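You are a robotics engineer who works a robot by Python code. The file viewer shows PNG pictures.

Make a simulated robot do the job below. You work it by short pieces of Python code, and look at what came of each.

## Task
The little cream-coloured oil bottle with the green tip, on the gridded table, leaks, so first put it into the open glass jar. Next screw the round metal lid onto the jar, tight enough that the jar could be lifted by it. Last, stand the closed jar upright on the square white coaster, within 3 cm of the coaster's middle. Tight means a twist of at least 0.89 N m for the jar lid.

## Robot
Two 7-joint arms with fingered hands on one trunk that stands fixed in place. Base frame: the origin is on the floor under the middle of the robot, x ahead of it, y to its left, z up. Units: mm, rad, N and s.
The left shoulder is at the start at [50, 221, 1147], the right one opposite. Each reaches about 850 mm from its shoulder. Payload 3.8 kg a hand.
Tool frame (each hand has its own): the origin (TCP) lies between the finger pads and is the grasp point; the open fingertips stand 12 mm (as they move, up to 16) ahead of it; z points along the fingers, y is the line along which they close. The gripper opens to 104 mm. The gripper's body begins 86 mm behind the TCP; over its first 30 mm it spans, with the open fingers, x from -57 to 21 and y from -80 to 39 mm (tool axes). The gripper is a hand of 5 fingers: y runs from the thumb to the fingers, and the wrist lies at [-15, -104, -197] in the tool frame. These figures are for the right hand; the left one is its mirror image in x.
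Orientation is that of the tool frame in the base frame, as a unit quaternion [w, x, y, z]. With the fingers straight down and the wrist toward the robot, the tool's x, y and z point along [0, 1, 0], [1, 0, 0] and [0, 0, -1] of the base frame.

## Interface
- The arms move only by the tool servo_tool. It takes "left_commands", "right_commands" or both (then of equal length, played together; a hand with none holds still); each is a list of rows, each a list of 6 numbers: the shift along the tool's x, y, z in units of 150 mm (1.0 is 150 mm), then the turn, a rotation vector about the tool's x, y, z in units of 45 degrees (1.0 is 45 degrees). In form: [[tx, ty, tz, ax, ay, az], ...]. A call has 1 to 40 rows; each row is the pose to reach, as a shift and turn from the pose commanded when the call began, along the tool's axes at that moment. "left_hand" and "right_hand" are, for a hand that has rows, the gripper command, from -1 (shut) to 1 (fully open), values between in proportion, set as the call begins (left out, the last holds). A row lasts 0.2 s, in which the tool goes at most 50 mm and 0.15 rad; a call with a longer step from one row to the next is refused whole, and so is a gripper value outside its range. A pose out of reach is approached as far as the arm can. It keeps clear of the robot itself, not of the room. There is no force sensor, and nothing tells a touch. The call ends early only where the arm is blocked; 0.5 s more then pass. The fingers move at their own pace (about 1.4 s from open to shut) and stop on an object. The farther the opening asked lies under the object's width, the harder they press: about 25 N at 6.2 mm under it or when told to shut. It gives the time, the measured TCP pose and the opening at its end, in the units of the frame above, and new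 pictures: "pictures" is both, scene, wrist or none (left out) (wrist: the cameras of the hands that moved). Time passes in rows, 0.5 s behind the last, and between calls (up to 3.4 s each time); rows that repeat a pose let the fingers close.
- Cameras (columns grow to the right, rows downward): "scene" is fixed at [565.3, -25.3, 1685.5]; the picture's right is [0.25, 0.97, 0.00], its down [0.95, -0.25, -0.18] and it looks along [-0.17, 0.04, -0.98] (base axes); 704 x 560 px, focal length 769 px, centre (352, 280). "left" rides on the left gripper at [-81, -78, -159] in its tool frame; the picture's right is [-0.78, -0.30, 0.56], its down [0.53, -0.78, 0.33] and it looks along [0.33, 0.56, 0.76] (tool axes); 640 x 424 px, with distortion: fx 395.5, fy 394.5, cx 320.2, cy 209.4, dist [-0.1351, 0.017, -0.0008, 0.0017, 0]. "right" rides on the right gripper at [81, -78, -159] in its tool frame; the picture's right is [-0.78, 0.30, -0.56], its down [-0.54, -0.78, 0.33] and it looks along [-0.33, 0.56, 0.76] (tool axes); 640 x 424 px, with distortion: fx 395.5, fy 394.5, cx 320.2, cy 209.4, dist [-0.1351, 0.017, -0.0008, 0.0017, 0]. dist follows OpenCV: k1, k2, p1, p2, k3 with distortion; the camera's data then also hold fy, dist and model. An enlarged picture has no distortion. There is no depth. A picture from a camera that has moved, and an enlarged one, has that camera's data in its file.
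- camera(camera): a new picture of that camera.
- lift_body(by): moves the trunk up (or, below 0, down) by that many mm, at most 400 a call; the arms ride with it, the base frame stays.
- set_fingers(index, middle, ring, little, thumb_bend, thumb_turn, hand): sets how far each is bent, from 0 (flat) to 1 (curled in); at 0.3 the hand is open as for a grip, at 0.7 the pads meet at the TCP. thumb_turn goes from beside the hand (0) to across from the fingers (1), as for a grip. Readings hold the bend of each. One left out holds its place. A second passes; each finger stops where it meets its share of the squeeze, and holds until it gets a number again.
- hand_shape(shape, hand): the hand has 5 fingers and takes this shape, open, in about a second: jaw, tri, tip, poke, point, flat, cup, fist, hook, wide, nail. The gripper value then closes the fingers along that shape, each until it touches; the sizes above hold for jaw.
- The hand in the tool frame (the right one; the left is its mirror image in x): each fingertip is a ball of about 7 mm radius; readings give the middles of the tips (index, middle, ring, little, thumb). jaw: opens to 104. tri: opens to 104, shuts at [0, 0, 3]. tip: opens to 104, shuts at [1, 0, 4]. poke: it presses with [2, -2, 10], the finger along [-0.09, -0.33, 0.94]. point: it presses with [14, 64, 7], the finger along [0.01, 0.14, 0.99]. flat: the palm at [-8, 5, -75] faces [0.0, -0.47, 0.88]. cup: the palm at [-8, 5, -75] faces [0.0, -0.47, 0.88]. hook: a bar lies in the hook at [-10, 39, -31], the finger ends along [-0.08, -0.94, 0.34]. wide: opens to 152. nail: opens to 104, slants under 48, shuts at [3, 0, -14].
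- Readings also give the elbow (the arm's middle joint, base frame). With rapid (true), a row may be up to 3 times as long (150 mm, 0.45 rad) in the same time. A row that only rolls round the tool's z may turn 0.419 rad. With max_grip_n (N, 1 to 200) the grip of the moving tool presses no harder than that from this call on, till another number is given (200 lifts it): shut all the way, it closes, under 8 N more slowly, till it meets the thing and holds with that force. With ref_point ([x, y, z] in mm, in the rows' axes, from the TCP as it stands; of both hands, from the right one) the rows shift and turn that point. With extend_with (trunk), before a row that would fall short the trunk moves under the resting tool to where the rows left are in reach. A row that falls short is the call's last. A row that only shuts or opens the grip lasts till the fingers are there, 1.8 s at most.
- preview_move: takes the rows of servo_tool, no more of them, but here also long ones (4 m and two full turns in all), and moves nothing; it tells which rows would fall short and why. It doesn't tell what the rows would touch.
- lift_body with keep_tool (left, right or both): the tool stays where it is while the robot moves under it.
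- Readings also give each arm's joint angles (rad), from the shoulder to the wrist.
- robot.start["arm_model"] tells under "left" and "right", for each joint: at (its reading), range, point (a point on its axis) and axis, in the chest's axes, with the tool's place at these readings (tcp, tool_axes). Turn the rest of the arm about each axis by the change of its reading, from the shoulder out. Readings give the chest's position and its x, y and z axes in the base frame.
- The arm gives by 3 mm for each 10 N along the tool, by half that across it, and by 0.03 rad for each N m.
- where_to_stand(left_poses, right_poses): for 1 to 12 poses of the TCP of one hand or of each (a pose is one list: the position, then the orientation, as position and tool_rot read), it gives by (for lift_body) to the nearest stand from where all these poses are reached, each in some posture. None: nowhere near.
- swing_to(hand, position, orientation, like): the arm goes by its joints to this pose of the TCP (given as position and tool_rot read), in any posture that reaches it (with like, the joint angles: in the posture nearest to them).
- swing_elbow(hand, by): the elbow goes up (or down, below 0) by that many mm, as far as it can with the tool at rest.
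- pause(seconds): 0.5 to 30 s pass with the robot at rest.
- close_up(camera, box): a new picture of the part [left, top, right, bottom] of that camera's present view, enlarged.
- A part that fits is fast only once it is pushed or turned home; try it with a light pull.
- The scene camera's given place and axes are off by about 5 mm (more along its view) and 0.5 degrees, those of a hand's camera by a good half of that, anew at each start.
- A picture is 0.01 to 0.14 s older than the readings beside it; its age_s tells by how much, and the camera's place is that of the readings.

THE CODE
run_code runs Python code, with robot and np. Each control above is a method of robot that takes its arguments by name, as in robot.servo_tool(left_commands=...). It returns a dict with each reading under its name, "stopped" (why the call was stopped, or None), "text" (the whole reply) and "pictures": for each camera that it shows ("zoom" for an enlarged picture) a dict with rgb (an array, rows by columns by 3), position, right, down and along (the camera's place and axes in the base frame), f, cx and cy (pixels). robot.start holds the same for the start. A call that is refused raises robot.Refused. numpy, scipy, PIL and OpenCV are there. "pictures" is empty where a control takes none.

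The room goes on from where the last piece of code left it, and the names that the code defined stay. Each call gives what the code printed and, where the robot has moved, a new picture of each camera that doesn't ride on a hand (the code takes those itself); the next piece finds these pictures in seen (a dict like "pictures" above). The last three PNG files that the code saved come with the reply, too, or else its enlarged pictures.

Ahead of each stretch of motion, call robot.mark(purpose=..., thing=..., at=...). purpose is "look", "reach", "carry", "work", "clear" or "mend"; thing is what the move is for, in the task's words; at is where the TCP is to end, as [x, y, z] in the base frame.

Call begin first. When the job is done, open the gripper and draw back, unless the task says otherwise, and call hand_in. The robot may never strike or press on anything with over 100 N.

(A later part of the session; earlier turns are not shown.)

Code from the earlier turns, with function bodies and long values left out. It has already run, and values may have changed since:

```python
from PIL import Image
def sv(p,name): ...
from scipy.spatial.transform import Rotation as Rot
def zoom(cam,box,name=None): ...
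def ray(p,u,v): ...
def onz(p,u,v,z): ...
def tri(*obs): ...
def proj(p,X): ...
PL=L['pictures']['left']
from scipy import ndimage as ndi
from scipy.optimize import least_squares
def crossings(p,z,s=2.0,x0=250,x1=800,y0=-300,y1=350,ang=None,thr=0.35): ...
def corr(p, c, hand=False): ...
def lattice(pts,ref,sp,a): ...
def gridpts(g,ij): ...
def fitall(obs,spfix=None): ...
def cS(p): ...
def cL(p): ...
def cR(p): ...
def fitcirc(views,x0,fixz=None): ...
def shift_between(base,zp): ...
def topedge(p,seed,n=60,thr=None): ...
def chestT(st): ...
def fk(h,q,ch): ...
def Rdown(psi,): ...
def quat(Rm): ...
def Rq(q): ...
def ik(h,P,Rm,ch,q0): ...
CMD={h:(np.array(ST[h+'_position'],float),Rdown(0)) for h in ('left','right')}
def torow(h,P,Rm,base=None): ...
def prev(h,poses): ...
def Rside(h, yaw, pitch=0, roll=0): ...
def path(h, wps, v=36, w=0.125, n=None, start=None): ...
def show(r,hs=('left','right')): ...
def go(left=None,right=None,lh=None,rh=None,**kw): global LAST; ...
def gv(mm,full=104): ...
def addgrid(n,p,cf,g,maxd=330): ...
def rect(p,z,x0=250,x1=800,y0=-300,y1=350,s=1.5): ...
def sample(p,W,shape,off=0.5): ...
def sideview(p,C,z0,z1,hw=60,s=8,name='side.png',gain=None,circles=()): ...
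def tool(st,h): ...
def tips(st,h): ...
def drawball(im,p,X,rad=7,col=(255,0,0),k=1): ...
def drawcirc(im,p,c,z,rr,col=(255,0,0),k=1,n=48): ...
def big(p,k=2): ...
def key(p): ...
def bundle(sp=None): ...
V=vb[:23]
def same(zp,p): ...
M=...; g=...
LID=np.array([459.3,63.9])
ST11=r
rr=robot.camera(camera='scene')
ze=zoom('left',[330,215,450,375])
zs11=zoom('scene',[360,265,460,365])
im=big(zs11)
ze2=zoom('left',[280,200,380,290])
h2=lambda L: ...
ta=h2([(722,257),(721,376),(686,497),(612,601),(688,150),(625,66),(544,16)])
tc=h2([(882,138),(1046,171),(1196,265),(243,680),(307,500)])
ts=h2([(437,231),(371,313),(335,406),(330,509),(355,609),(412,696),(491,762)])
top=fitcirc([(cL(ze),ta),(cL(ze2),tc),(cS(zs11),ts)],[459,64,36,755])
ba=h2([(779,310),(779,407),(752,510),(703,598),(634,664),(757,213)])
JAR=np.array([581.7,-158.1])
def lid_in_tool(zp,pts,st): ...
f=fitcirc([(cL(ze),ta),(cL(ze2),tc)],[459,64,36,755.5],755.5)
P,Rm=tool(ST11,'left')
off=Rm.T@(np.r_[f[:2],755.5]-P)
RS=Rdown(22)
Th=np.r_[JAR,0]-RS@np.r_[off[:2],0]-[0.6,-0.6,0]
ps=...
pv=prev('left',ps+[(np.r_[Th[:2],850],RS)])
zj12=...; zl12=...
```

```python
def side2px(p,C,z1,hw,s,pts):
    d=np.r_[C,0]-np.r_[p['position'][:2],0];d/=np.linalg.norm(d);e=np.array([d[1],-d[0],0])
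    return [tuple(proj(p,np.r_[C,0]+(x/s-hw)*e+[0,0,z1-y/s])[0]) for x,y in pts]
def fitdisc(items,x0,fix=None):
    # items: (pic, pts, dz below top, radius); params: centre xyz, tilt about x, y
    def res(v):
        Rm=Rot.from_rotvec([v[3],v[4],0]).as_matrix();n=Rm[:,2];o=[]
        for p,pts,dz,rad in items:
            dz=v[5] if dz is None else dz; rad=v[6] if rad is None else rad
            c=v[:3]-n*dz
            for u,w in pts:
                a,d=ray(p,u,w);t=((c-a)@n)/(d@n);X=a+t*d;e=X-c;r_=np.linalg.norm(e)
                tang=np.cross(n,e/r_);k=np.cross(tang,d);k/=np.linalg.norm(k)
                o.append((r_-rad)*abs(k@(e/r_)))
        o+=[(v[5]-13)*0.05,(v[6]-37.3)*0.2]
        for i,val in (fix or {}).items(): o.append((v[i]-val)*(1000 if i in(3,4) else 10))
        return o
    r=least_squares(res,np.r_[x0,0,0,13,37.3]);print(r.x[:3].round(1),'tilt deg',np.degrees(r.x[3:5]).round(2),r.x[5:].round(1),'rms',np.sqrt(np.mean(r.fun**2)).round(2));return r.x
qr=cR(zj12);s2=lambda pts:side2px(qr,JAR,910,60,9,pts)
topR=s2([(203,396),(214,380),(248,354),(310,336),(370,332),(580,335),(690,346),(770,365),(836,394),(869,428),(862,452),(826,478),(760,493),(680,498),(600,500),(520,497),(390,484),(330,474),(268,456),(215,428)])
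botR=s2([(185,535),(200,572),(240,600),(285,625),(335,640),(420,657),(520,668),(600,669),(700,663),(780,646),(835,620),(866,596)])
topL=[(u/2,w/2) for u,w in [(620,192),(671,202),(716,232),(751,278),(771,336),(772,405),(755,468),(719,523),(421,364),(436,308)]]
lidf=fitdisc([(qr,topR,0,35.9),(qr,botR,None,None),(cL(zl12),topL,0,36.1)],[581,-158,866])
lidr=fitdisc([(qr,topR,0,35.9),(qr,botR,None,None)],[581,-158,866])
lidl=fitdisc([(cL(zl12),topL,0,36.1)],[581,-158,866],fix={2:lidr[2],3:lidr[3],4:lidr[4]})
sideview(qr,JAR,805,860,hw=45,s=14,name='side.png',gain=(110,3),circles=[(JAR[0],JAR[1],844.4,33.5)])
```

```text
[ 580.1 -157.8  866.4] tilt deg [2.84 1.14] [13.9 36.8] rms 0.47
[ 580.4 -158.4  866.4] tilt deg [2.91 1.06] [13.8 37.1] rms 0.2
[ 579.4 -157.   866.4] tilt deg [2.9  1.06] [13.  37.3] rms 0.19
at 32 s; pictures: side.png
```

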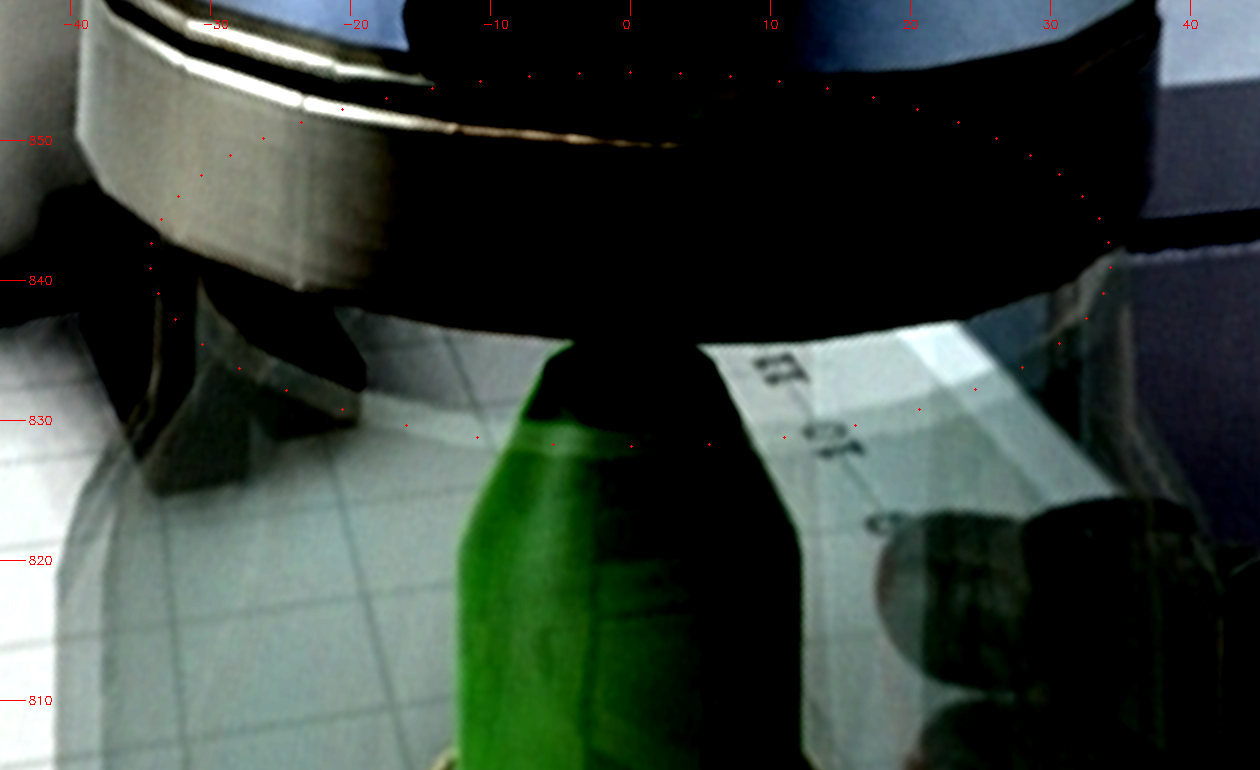

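```python
P0,R0=CMD['left'];c0=lidr[:3].copy()
def lidpose(f,dz,sh=np.array([0.5,-0.95,0])):
    Rr=Rot.from_rotvec(-f*np.array([lidr[3],lidr[4],0])).as_matrix()
    return (c0+f*sh+[0,0,dz]+Rr@(P0-c0),Rr@R0)
ps=[lidpose(0.3,-0.5),lidpose(0.75,-2),lidpose(1,-4.5),lidpose(1,-7.5),lidpose(1,-10),lidpose(1,-11.5)]
pv=prev('left',ps+[lidpose(1,-19)])
if 'every row' in pv['text']:
    r=go(left=ps);ST13=r
    zj13=zoom('right',[130,110,370,370])
    sideview(cR(zj13),JAR,805,885,hw=50,s=12,name='side.png',gain=(20,1.4),circles=[(580.9,-159.35,844.4,33.5)])
    zl13=zoom('left',[230,150,490,424]);Image.fromarray(big(zl13)).save('a.png')
```

```text
every row is in reach
left fingertips at the last pose, as now bent (base frame): [[611.0, -155.0, 855.0], [611.0, -136.0, 854.0], [565.0, -133.0, 922.0], [559.0, -122.0, 926.0], [549.0, -170.0, 856.0]]
t 33.8 stopped None
left pos [ 580.9 -157.4  867.3] err [ 1.2 -0.   0.9] rot err(base) [-0.0032 -0.0007 -0.0053] grip 51.3
   bend [0.52, 0.47, 1.0, 1.0, 0.51, 1.0] tips [[-9.0, 30.6, 3.8], [7.9, 37.1, 4.3], [24.9, -4.8, -64.5], [35.7, -6.4, -69.8], [-0.8, -33.4, 3.2]]
   q [1.445, -0.264, -1.456, 0.906, 0.609, -1.492, 1.587] elbow [317.2, 116.5, 1076.3]
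right pos [ 587.1 -149.6  794.4] err [ 0.4 -0.1 -1.3] rot err(base) [-0.0019 -0.0008 -0.0022] grip 66.8
   bend [0.45, 0.44, 0.43, 0.46, 0.45, 0.99] tips [[6.7, 40.4, 4.6], [-10.8, 41.2, 3.9], [-26.7, 42.8, 0.7], [-43.5, 40.8, -12.0], [-0.2, -44.1, 2.1]]
   q [0.127, 0.319, -0.168, 1.559, 1.602, -0.244, 0.147] elbow [75.6, -306.3, 865.2]
chest [11.1, 0.8, 1152.1]
None {'position': array([ 448.3, -233.1,  902.5]), 'right': array([-0.086 , -0.7421, -0.6647]), 'down': array([-0.554 ,  0.5901, -0.5872]), 'along': array([ 0.8281,  0.3178, -0.4619]), 'f': 606.6, 'cx': 436.2, 'cy': 159.4, 'age_s': 0.041} (422, 640, 3)
None {'position': array([ 534.5, -253.3, 1030.2]), 'right': array([ 0.0243, -0.8573, -0.5142]), 'down': array([-0.913 ,  0.1906, -0.3608]), 'along': array([ 0.4073,  0.4782, -0.7781]), 'f': 571.4, 'cx': 257.3, 'cy': 88.2, 'age_s': 0.025} (422, 640, 3)
at 34 s; pictures: scene, side.png, a.png
```

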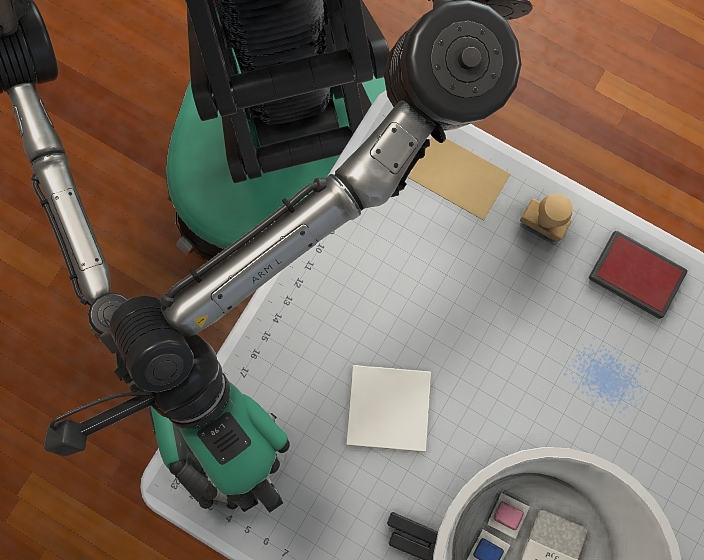

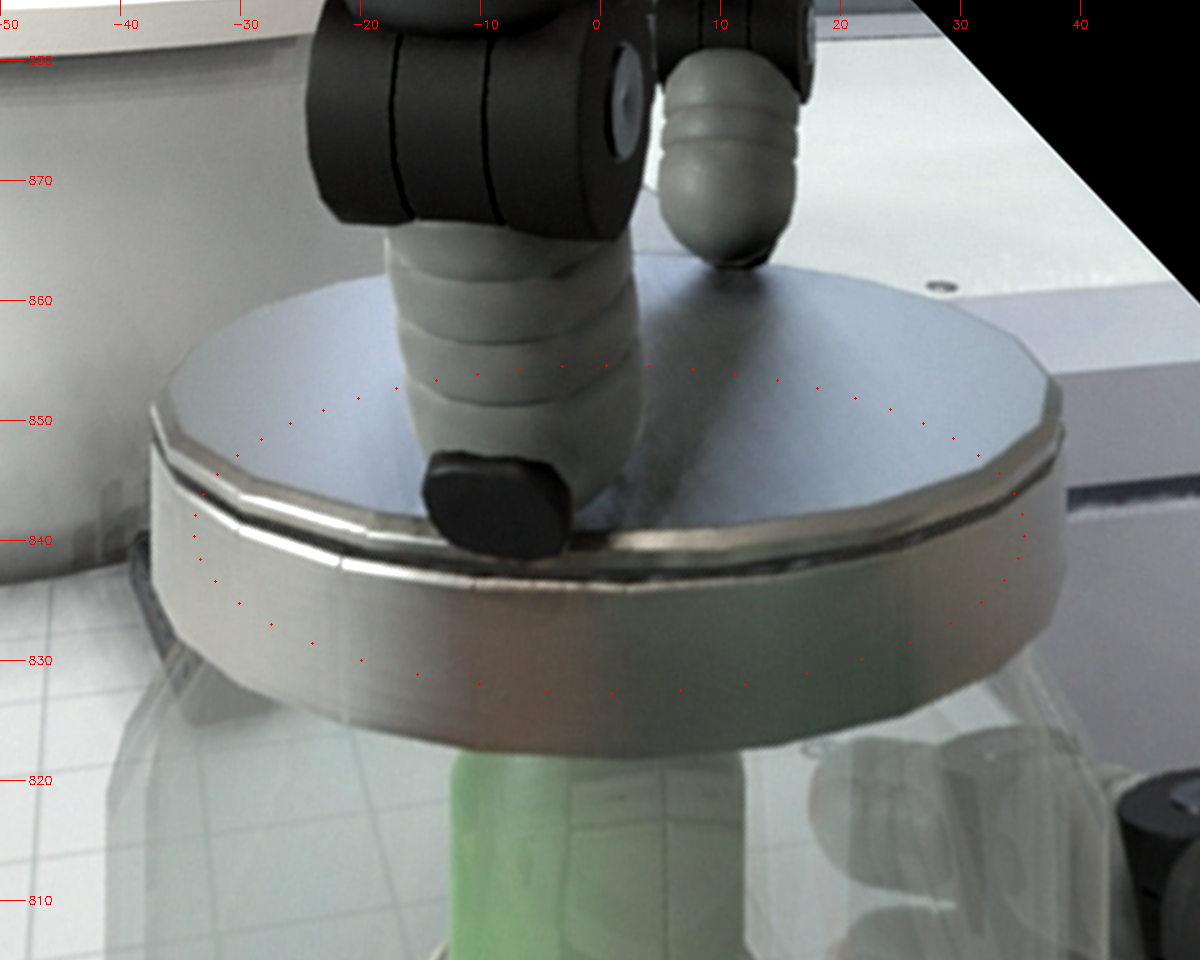

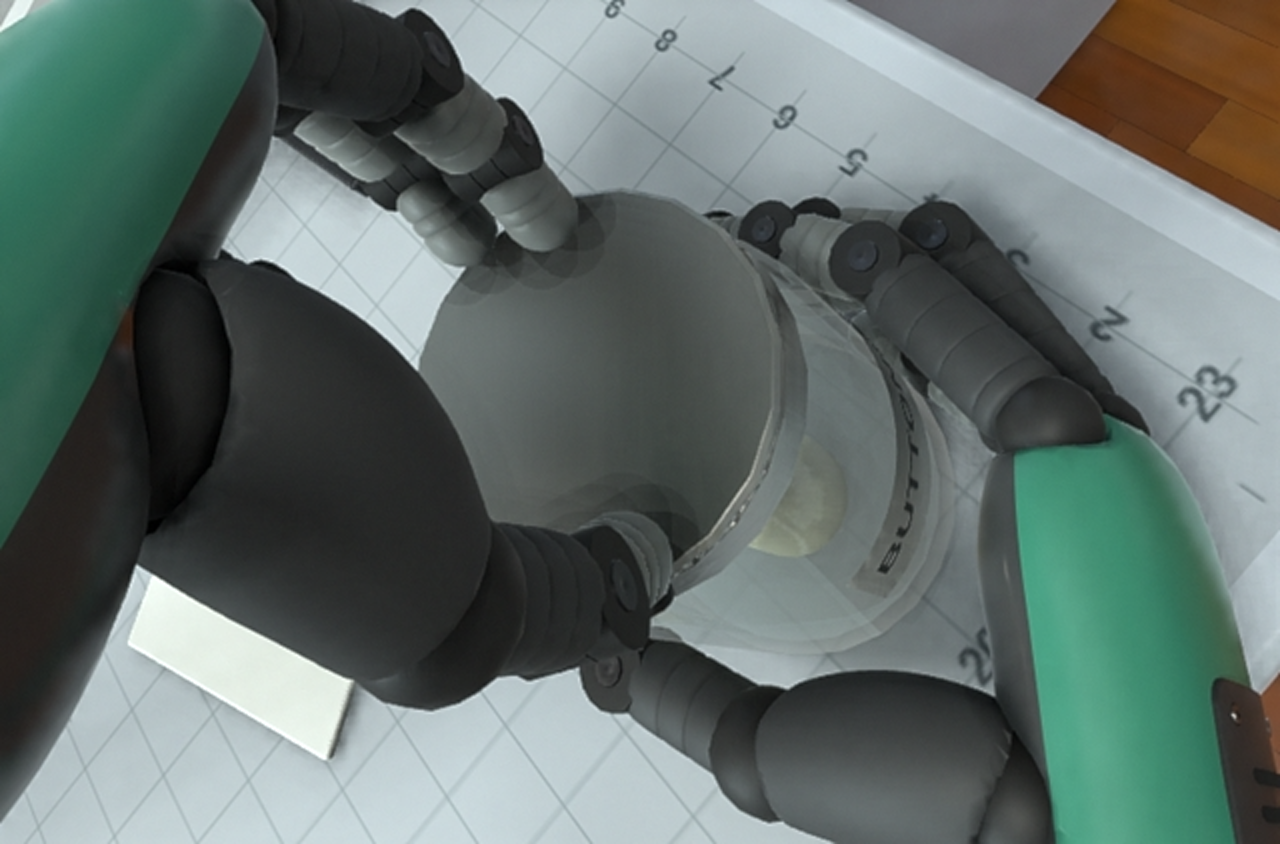

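```python
def lidview(name='side.png',circ=()):
    z=robot.close_up(camera='right',box=[130,110,370,370])['pictures']['zoom']
    sideview(cR(z),JAR,805,885,hw=50,s=12,name=name,gain=(20,1.4),circles=circ);return z
s3=lambda q,pts:side2px(q,JAR,885,50,12,pts)
q=cR(zj13)
l13=fitdisc([(q,s3(q,[(162,398),(195,348),(258,308),(345,281),(690,253),(845,271),(940,297),(1010,337),(1048,380),(1043,425),(985,470),(880,507),(730,528),(600,532),(365,510),(240,470),(178,430)]),0,35.9),(q,s3(q,[(178,638),(240,686),(345,724),(470,750),(625,759),(780,744),(900,717),(1000,670),(1050,622)]),None,None)],[581,-158,855])
r=go(left=[lidpose(1,d) for d in (-13.5,-16,-18,-19.2)]);ST14=r
zj14=lidview(circ=[(580.9,-159.35,847.3,35.9)])
```

```text
[ 582.  -158.7  855. ] tilt deg [-0.23 -0.01] [13.6 37.3] rms 0.14
t 34.8 stopped None
left pos [ 579.1 -157.2  862.2] err [-0.6  0.2  3.5] rot err(base) [-0.0009 -0.0046 -0.004 ] grip 51.4
   bend [0.52, 0.47, 1.0, 1.0, 0.51, 1.0] tips [[-9.0, 30.6, 3.8], [9.7, 37.5, 4.2], [24.9, -4.8, -64.5], [35.7, -6.4, -69.8], [-0.8, -33.4, 3.2]]
   q [1.435, -0.265, -1.459, 0.902, 0.599, -1.487, 1.592] elbow [314.8, 117.5, 1075.6]
right pos [ 586.8 -149.4  794.5] err [ 0.1  0.1 -1.2] rot err(base) [-0.0031 -0.0015 -0.0009] grip 66.8
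   bend [0.45, 0.44, 0.43, 0.46, 0.45, 0.99] tips [[6.7, 40.4, 4.6], [-10.8, 41.2, 3.9], [-26.7, 42.8, 0.7], [-43.5, 40.8, -12.0], [-0.2, -44.1, 2.1]]
   q [0.129, 0.318, -0.166, 1.557, 1.606, -0.246, 0.14] elbow [75.6, -306.3, 865.2]
chest [9.6, 0.4, 1152.8]
at 35 s; pictures: scene, side.png
```

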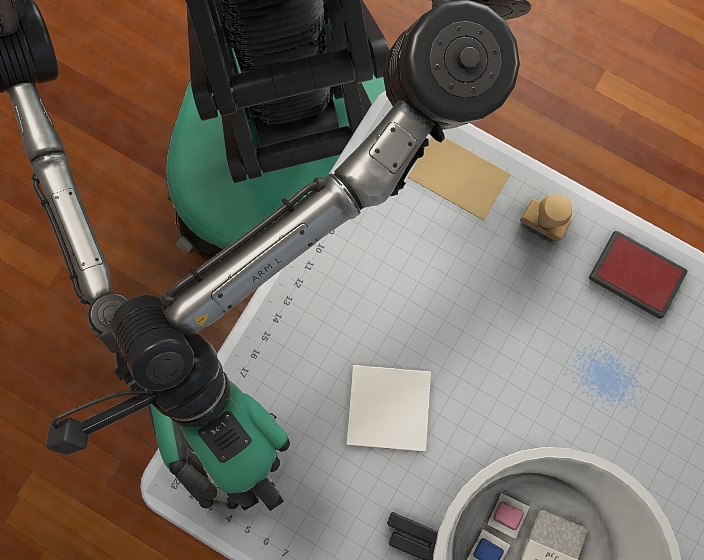

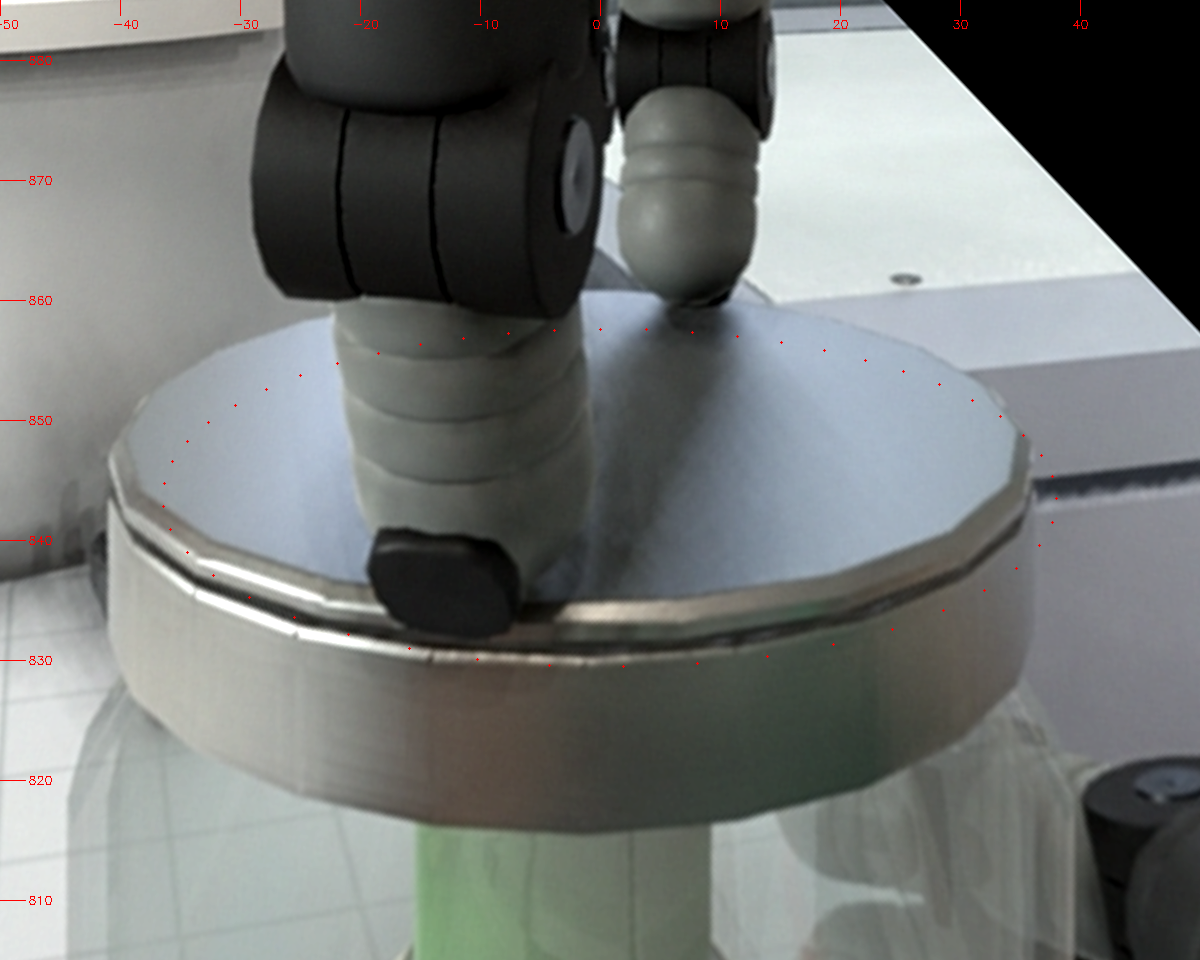

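```python
zj14b=lidview('side2.png',circ=[(580.9,-159.35,850.5,35.9)])
for z in (zj13,zj14,zj14b):print({a:b for a,b in z.items() if a!='rgb'})
a=np.array(zj13['rgb']).astype(float);b=np.array(zj14b['rgb']).astype(float)
Image.fromarray(((a+b)/2).astype('uint8')).resize((1280,844)).save('a.png')
zl14=zoom('left',[230,150,490,424]);Image.fromarray(big(zl14)).save('b.png')
```

```text
{'position': array([ 448.3, -233.1,  902.5]), 'right': array([-0.086 , -0.7421, -0.6647]), 'down': array([-0.554 ,  0.5901, -0.5872]), 'along': array([ 0.8281,  0.3178, -0.4619]), 'f': 606.6, 'cx': 436.2, 'cy': 159.4, 'age_s': 0.041}
{'position': array([ 446.3, -231. ,  903.1]), 'right': array([-0.0829, -0.744 , -0.663 ]), 'down': array([-0.5544,  0.5874, -0.5898]), 'along': array([ 0.8282,  0.3187, -0.4611]), 'f': 606.6, 'cx': 436.2, 'cy': 159.4, 'age_s': 0.044}
{'position': array([ 446.3, -231. ,  903.1]), 'right': array([-0.0829, -0.744 , -0.663 ]), 'down': array([-0.5544,  0.5874, -0.5898]), 'along': array([ 0.8282,  0.3187, -0.4611]), 'f': 606.6, 'cx': 436.2, 'cy': 159.4, 'age_s': 0.044}
None {'position': array([ 532.5, -253.1, 1026.2]), 'right': array([ 0.025 , -0.857 , -0.5148]), 'down': array([-0.9112,  0.1923, -0.3642]), 'along': array([ 0.411 ,  0.4781, -0.7762]), 'f': 571.4, 'cx': 257.3, 'cy': 88.2, 'age_s': 0.028} (422, 640, 3)
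at 35 s; pictures: side2.png, a.png, b.png
```

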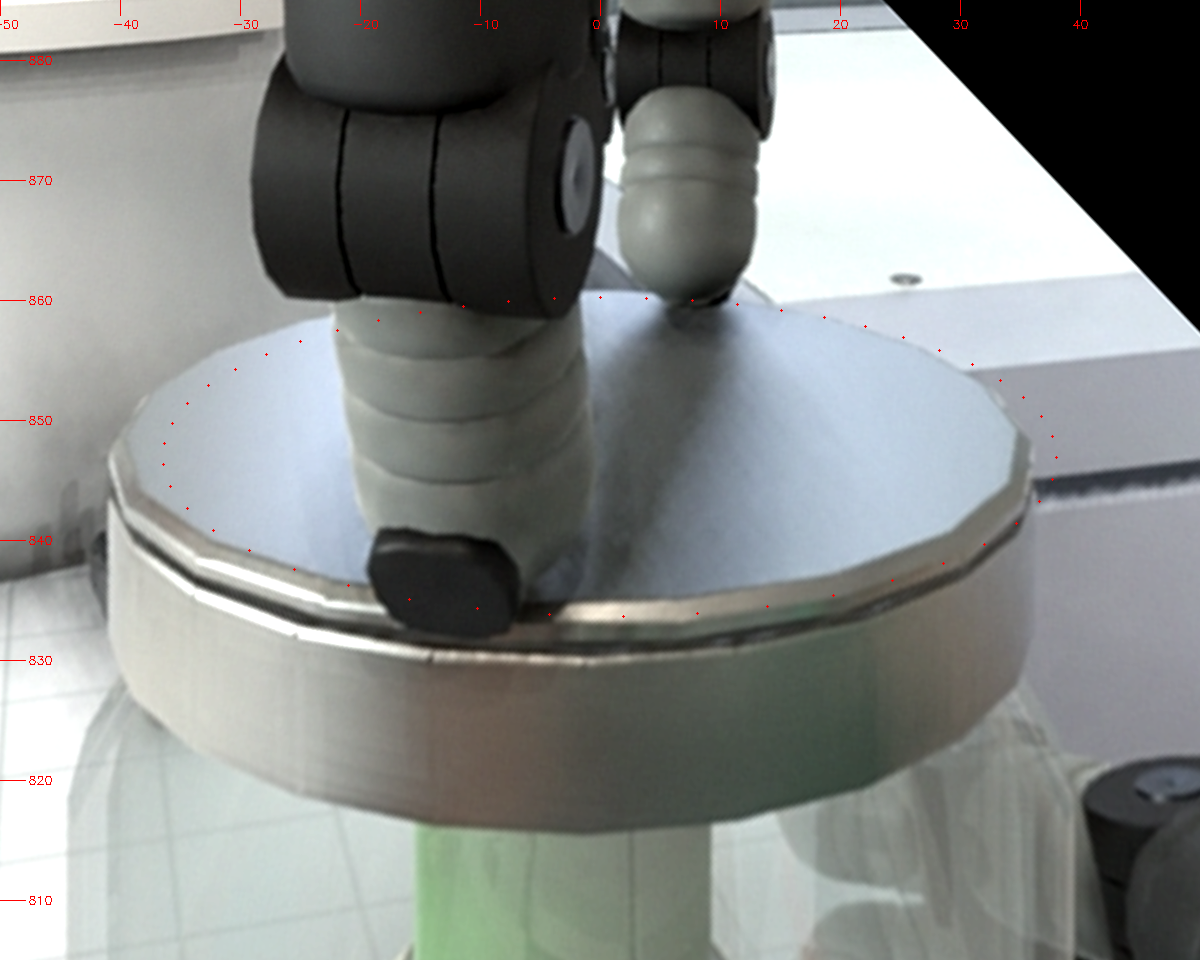

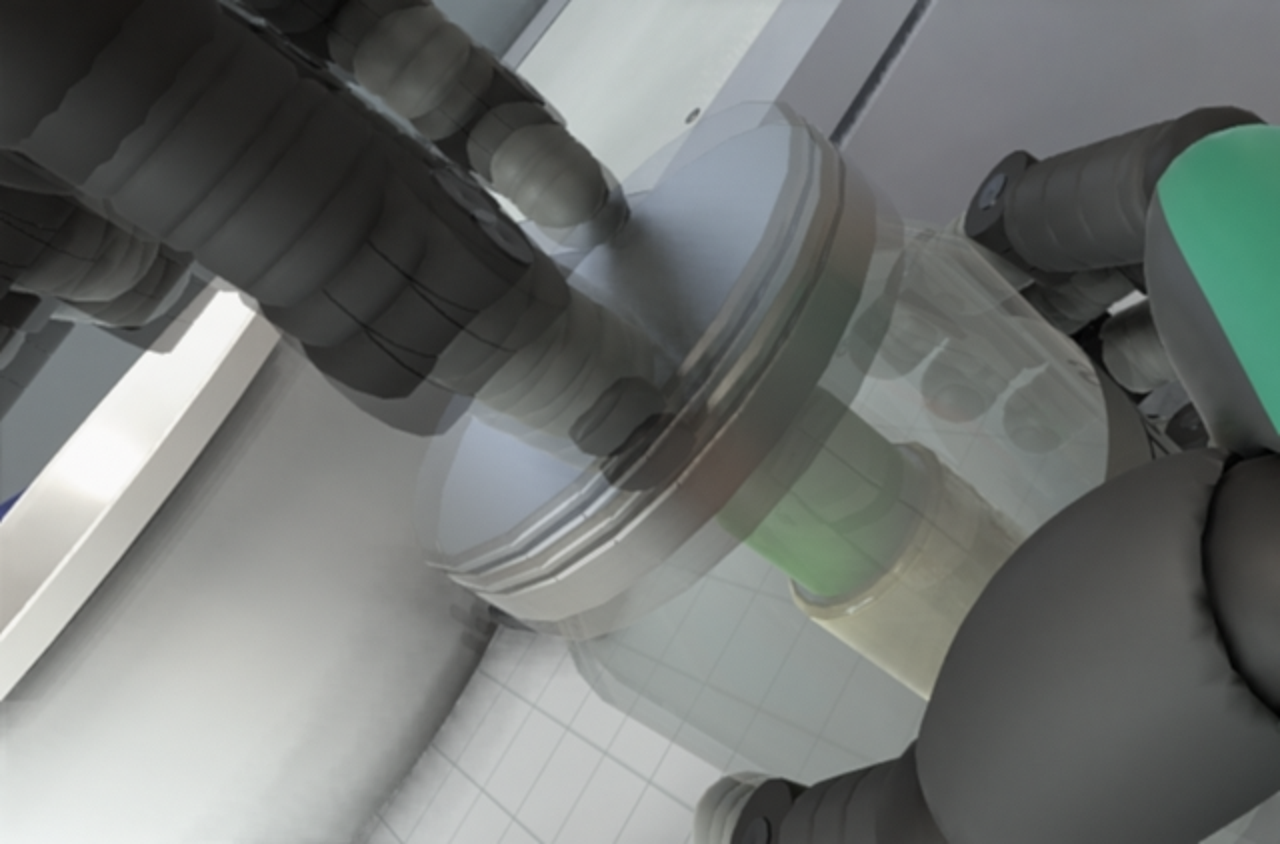

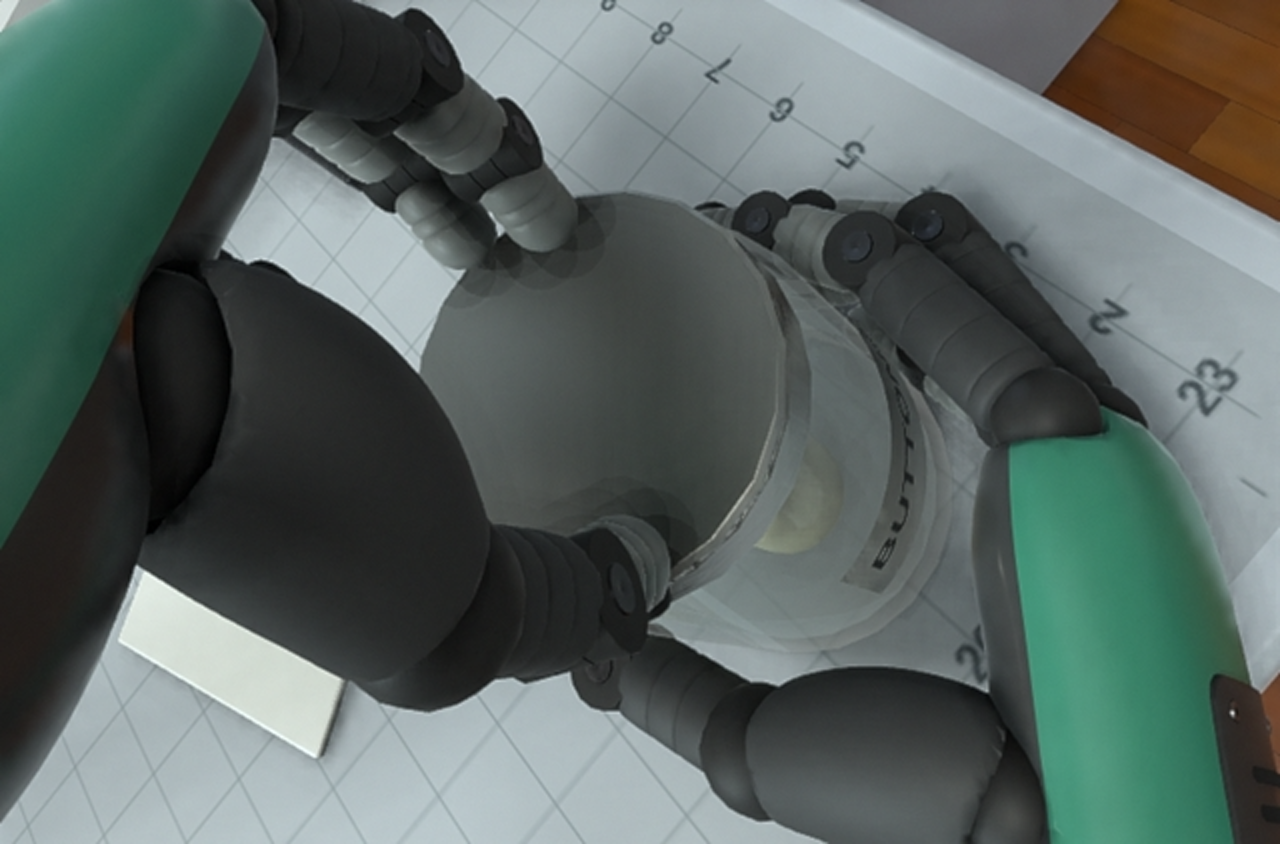

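```python
def toolcam(zp):
    q=dict(zp);q['position']=np.array([-81.2,-78.2,-159.1]);R0=Rdown(0)
    for k in ('right','down','along'): q[k]=R0.T@np.array(PL[k])
    return cL(q)
topL14=[(u/2,w/2) for u,w in [(627,194),(677,203),(722,235),(757,283),(776,342),(777,409),(758,472),(722,526),(423,362),(438,308)]]
lt=fitcirc([(toolcam(zl14),topL14)],[0,0,36,11],10.8)
lt2=fitcirc([(toolcam(ze),ta),(toolcam(ze2),tc)],[0,0,36,11],10.8)
P0,R0=CMD['left'];C=P0+R0@np.array([lt[0],lt[1],10.8]);print('axis by command',C)
def turn(P0,R0,C,deg,dz=0,step=8.0):
    N=int(np.ceil(abs(deg)/step))+1;t=np.arange(1,N+1)/N;a=min(0.5,1.5/N);vm=1/(1-a)
    s=np.where(t<a,vm*t*t/2/a,np.where(t>1-a,1-vm*(1-t)**2/2/a,vm*(t-a/2)));o=[]
    for x in s:
        Rz=Rot.from_rotvec([0,0,np.radians(deg*x)]).as_matrix();o.append((C+Rz@(P0-C)+[0,0,dz*x],Rz@R0))
    return o
ps=turn(P0,R0,C,-104,-0.3);print(len(ps),max(Rot.from_matrix(a[1].T@b[1]).magnitude() for a,b in zip(ps,ps[1:])))
pv=prev('left',ps)
print(prev('left',turn(P0,R0,C,-112,-0.3,7.9))['text'][:0])
```

```text
[ 0.6 -0.4 36.6 10.8] rms 0.45
[ 1.   0.1 36.4 10.8] rms 0.29
axis by command [ 579.26155254 -157.51499318  847.87763311]
14 0.1452113937659284
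every row is in reach
left fingertips at the last pose, as now bent (base frame): [[575.0, -189.0, 854.0], [593.0, -194.0, 854.0], [607.0, -149.0, 922.0], [619.0, -147.0, 926.0], [575.0, -125.0, 855.0]]
every row is in reach
left fingertips at the last pose, as now bent (base frame): [[570.0, -188.0, 854.0], [588.0, -195.0, 854.0], [608.0, -153.0, 922.0], [620.0, -152.0, 926.0], [579.0, -125.0, 855.0]]
at 35 s; pictures: scene
```

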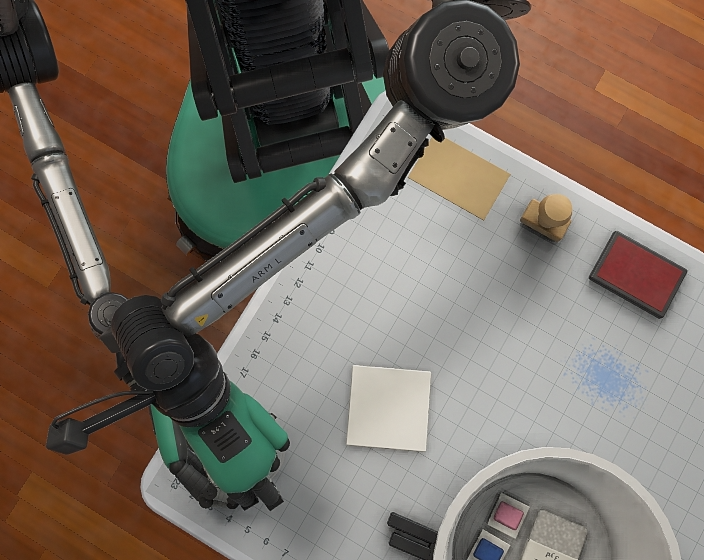

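```python
robot.mark(purpose='work',thing='screw the round metal lid onto the jar',at=[581.0,-158.5,860.0])
ps=turn(P0,R0,C,-108,-0.4,7.8);N=len(ps)
ps=[(p+np.array([1.0,-0.6,0])*(i+1)/N,Rm) for i,(p,Rm) in enumerate(ps)]
r=go(left=ps);ST15=r
REF=zj13
def lidview(name='side.png',circ=()):
    z=robot.close_up(camera='right',box=[130,110,370,370])['pictures']['zoom'];z=same(z,REF)
    sideview(cR(z),JAR,805,885,hw=50,s=12,name=name,gain=(20,1.4),circles=circ);return z
zj15=lidview(circ=[(581.3,-159,850.5,35.9)])
zl15=zoom('left',[230,150,490,424]);Image.fromarray(big(zl15)).save('b.png')
```

```text
t 38.1 stopped None
left pos [ 581.  -157.7  861. ] err [0.7 0.8 2.7] rot err(base) [-0.0055 -0.0062  0.0064] grip 51.3
   bend [0.52, 0.48, 1.0, 1.0, 0.51, 1.0] tips [[-9.0, 30.6, 3.8], [8.7, 35.9, 4.2], [24.9, -4.8, -64.5], [35.7, -6.4, -69.8], [-1.1, -33.0, 3.2]]
   q [1.473, -0.248, -1.253, 0.415, 1.695, -1.14, -0.981] elbow [322.6, 121.7, 1092.7]
right pos [ 586.4 -149.8  794.6] err [-0.3 -0.3 -1.1] rot err(base) [-0.0049 -0.0043 -0.0038] grip 67.7
   bend [0.44, 0.44, 0.43, 0.46, 0.45, 0.99] tips [[6.7, 40.4, 4.6], [-10.8, 41.2, 3.9], [-28.5, 43.0, -0.7], [-43.5, 40.8, -12.0], [-0.2, -44.1, 2.1]]
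   q [0.126, 0.319, -0.168, 1.562, 1.602, -0.243, 0.147] elbow [76.3, -306.0, 866.1]
chest [9.7, 0.1, 1152.4]
None {'position': array([ 502.8,  -86.2, 1024.7]), 'right': array([-0.8223,  0.2322, -0.5195]), 'down': array([ 0.458 ,  0.812 , -0.3619]), 'along': array([ 0.3378, -0.5355, -0.774 ]), 'f': 571.4, 'cx': 257.3, 'cy': 88.2, 'age_s': 0.039} (422, 640, 3)
at 38 s; pictures: scene, side.png, b.png
```

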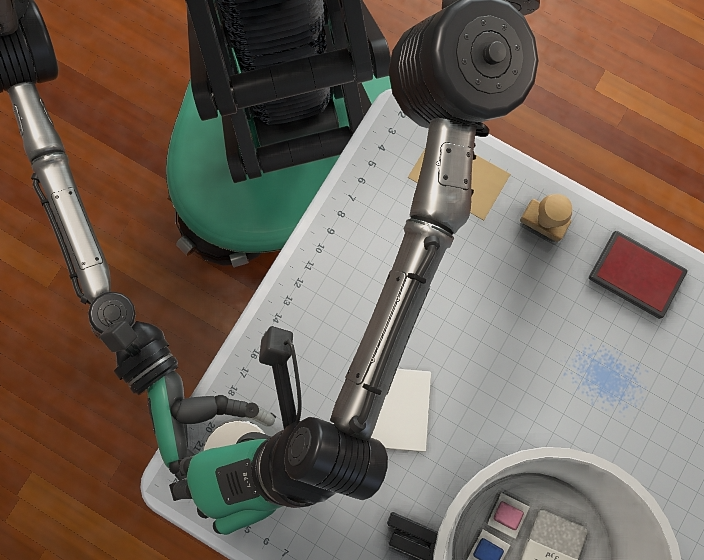

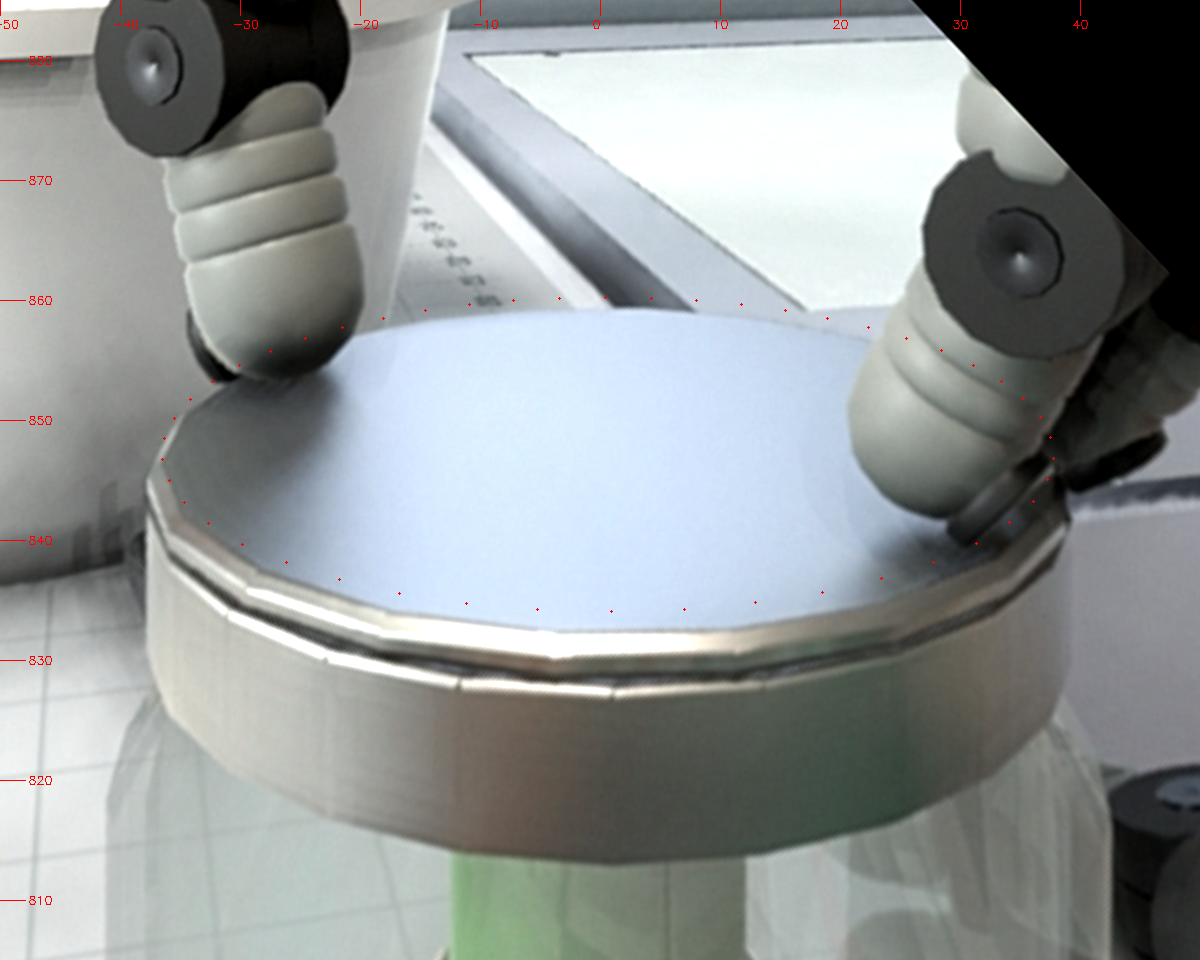

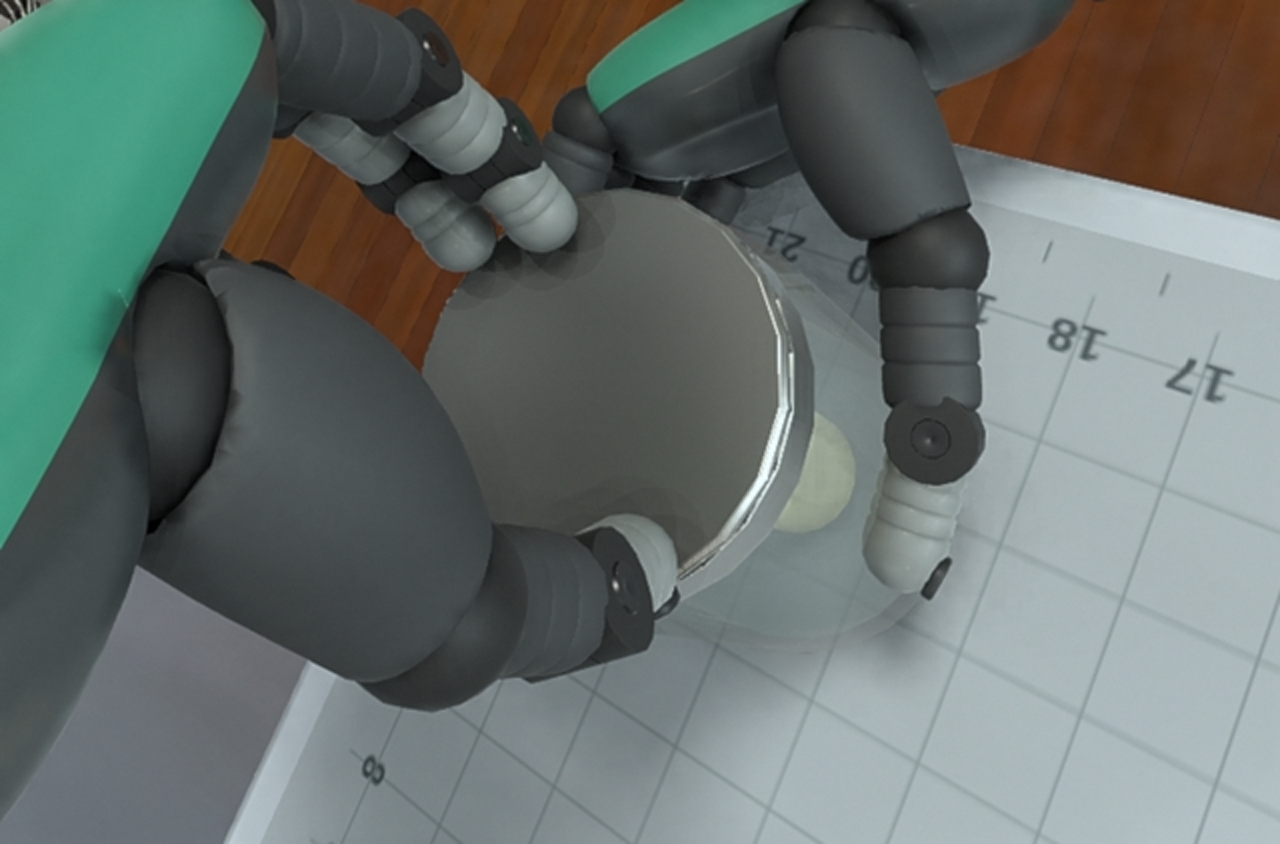

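```python
def lid_edges(zp):
    # front top edge and front bottom edge heights in the side view
    q=cR(same(zp,REF));d=np.r_[JAR,0]-np.r_[q['position'][:2],0];d/=np.linalg.norm(d);e=np.array([d[1],-d[0],0])
    us=np.arange(14,22,0.25);zs=np.arange(868,808,-0.05);U,Z=np.meshgrid(us,zs)
    W=np.r_[JAR,0]+U.ravel()[:,None]*e+Z.ravel()[:,None]*np.array([0,0,1.])
    g=sample(q,W,U.shape).astype(float).mean((1,2));gr=ndi.gaussian_filter1d(g,4,order=1)
    from scipy.signal import find_peaks
    pk,_=find_peaks(np.abs(gr),height=0.6);return [(round(float(zs[i]),2),round(float(gr[i]),1)) for i in pk]
for z in (zj13,zj14b,zj15):print(lid_edges(z))
AX=np.array([580.7,-158.3])
robot.mark(purpose='work',thing='screw the round metal lid onto the jar (new hold)',at=[580.7,-158.3,851.0])
P0,R0=CMD['left']
ps=[(P0+[0,0,2],R0),(P0+[0,0,3.5],R0)]
ps+=path('left',[(np.r_[AX,861],Rdown(-60)),(np.r_[AX,852],Rdown(0)),(np.r_[AX,850.8],Rdown(24))],w=0.14,start=ps[-1])
print(len(ps));pv=prev('left',ps)
if 'every row' in pv['text']:
    r=go(left=ps,lh=gv(90));ST16=r
    zj16=lidview(circ=[(581.3,-159,849.5,35.9)]);print(lid_edges(zj16))
    zl16=zoom('left',[230,150,490,424]);Image.fromarray(big(zl16)).save('b.png')
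```

```text
[(862.55, -1.3), (842.55, -1.6), (840.4, -0.8), (839.1, -1.2), (838.1, 1.1), (837.35, 0.8), (824.0, 1.9), (822.9, 1.6)]
[(861.75, 0.7), (859.35, -1.6), (836.15, -1.8), (833.9, -1.0), (832.6, -1.3), (831.65, 1.0), (830.95, 0.8), (816.7, 2.3)]
[(859.35, -1.1), (833.75, -1.7), (831.75, -1.1), (829.4, 1.2), (827.95, -0.9), (814.45, 2.3)]
18
every row is in reach
left fingertips at the last pose, as now bent (base frame): [[612.0, -154.0, 846.0], [610.0, -136.0, 846.0], [566.0, -138.0, 915.0], [560.0, -127.0, 920.0], [551.0, -173.0, 847.0]]
t 42.0 stopped None
left pos [ 581.1 -157.   849.1] err [ 0.4  1.3 -1.7] rot err(base) [-0.0061  0.0016  0.0014] grip 90.3
   bend [0.35, 0.36, 0.95, 0.96, 0.35, 0.98] tips [[-9.3, 51.2, 4.1], [9.0, 52.0, 4.3], [25.7, -7.1, -55.2], [35.9, -8.2, -62.3], [-0.7, -52.6, 2.5]]
   q [1.499, -0.353, -1.597, 0.744, 0.752, -1.45, 1.609] elbow [309.6, 94.4, 1089.7]
right pos [ 587.1 -149.5  794.5] err [ 0.4 -0.  -1.2] rot err(base) [-0.0038 -0.0002 -0.0003] grip 67.8
   bend [0.45, 0.44, 0.43, 0.46, 0.45, 0.99] tips [[6.7, 40.4, 4.6], [-10.8, 41.2, 3.9], [-26.6, 41.6, -0.1], [-43.5, 40.8, -12.0], [-0.2, -44.1, 2.1]]
   q [0.127, 0.323, -0.169, 1.562, 1.599, -0.243, 0.155] elbow [76.8, -307.6, 866.4]
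chest [10.9, 0.2, 1151.5]
[(866.2, 1.0), (859.4, -1.1), (858.45, 0.6), (857.6, -0.8), (834.75, -1.6), (831.1, -1.2), (829.6, 0.9), (815.3, 2.5)]
None {'position': array([ 542.6, -263.5, 1009.8]), 'right': array([ 0.0452, -0.8321, -0.5527]), 'down': array([-0.9273,  0.1708, -0.3329]), 'along': array([ 0.3714,  0.5277, -0.7639]), 'f': 571.4, 'cx': 257.3, 'cy': 88.2, 'age_s': 0.035} (422, 640, 3)
at 42 s; pictures: scene, side.png, b.png
```

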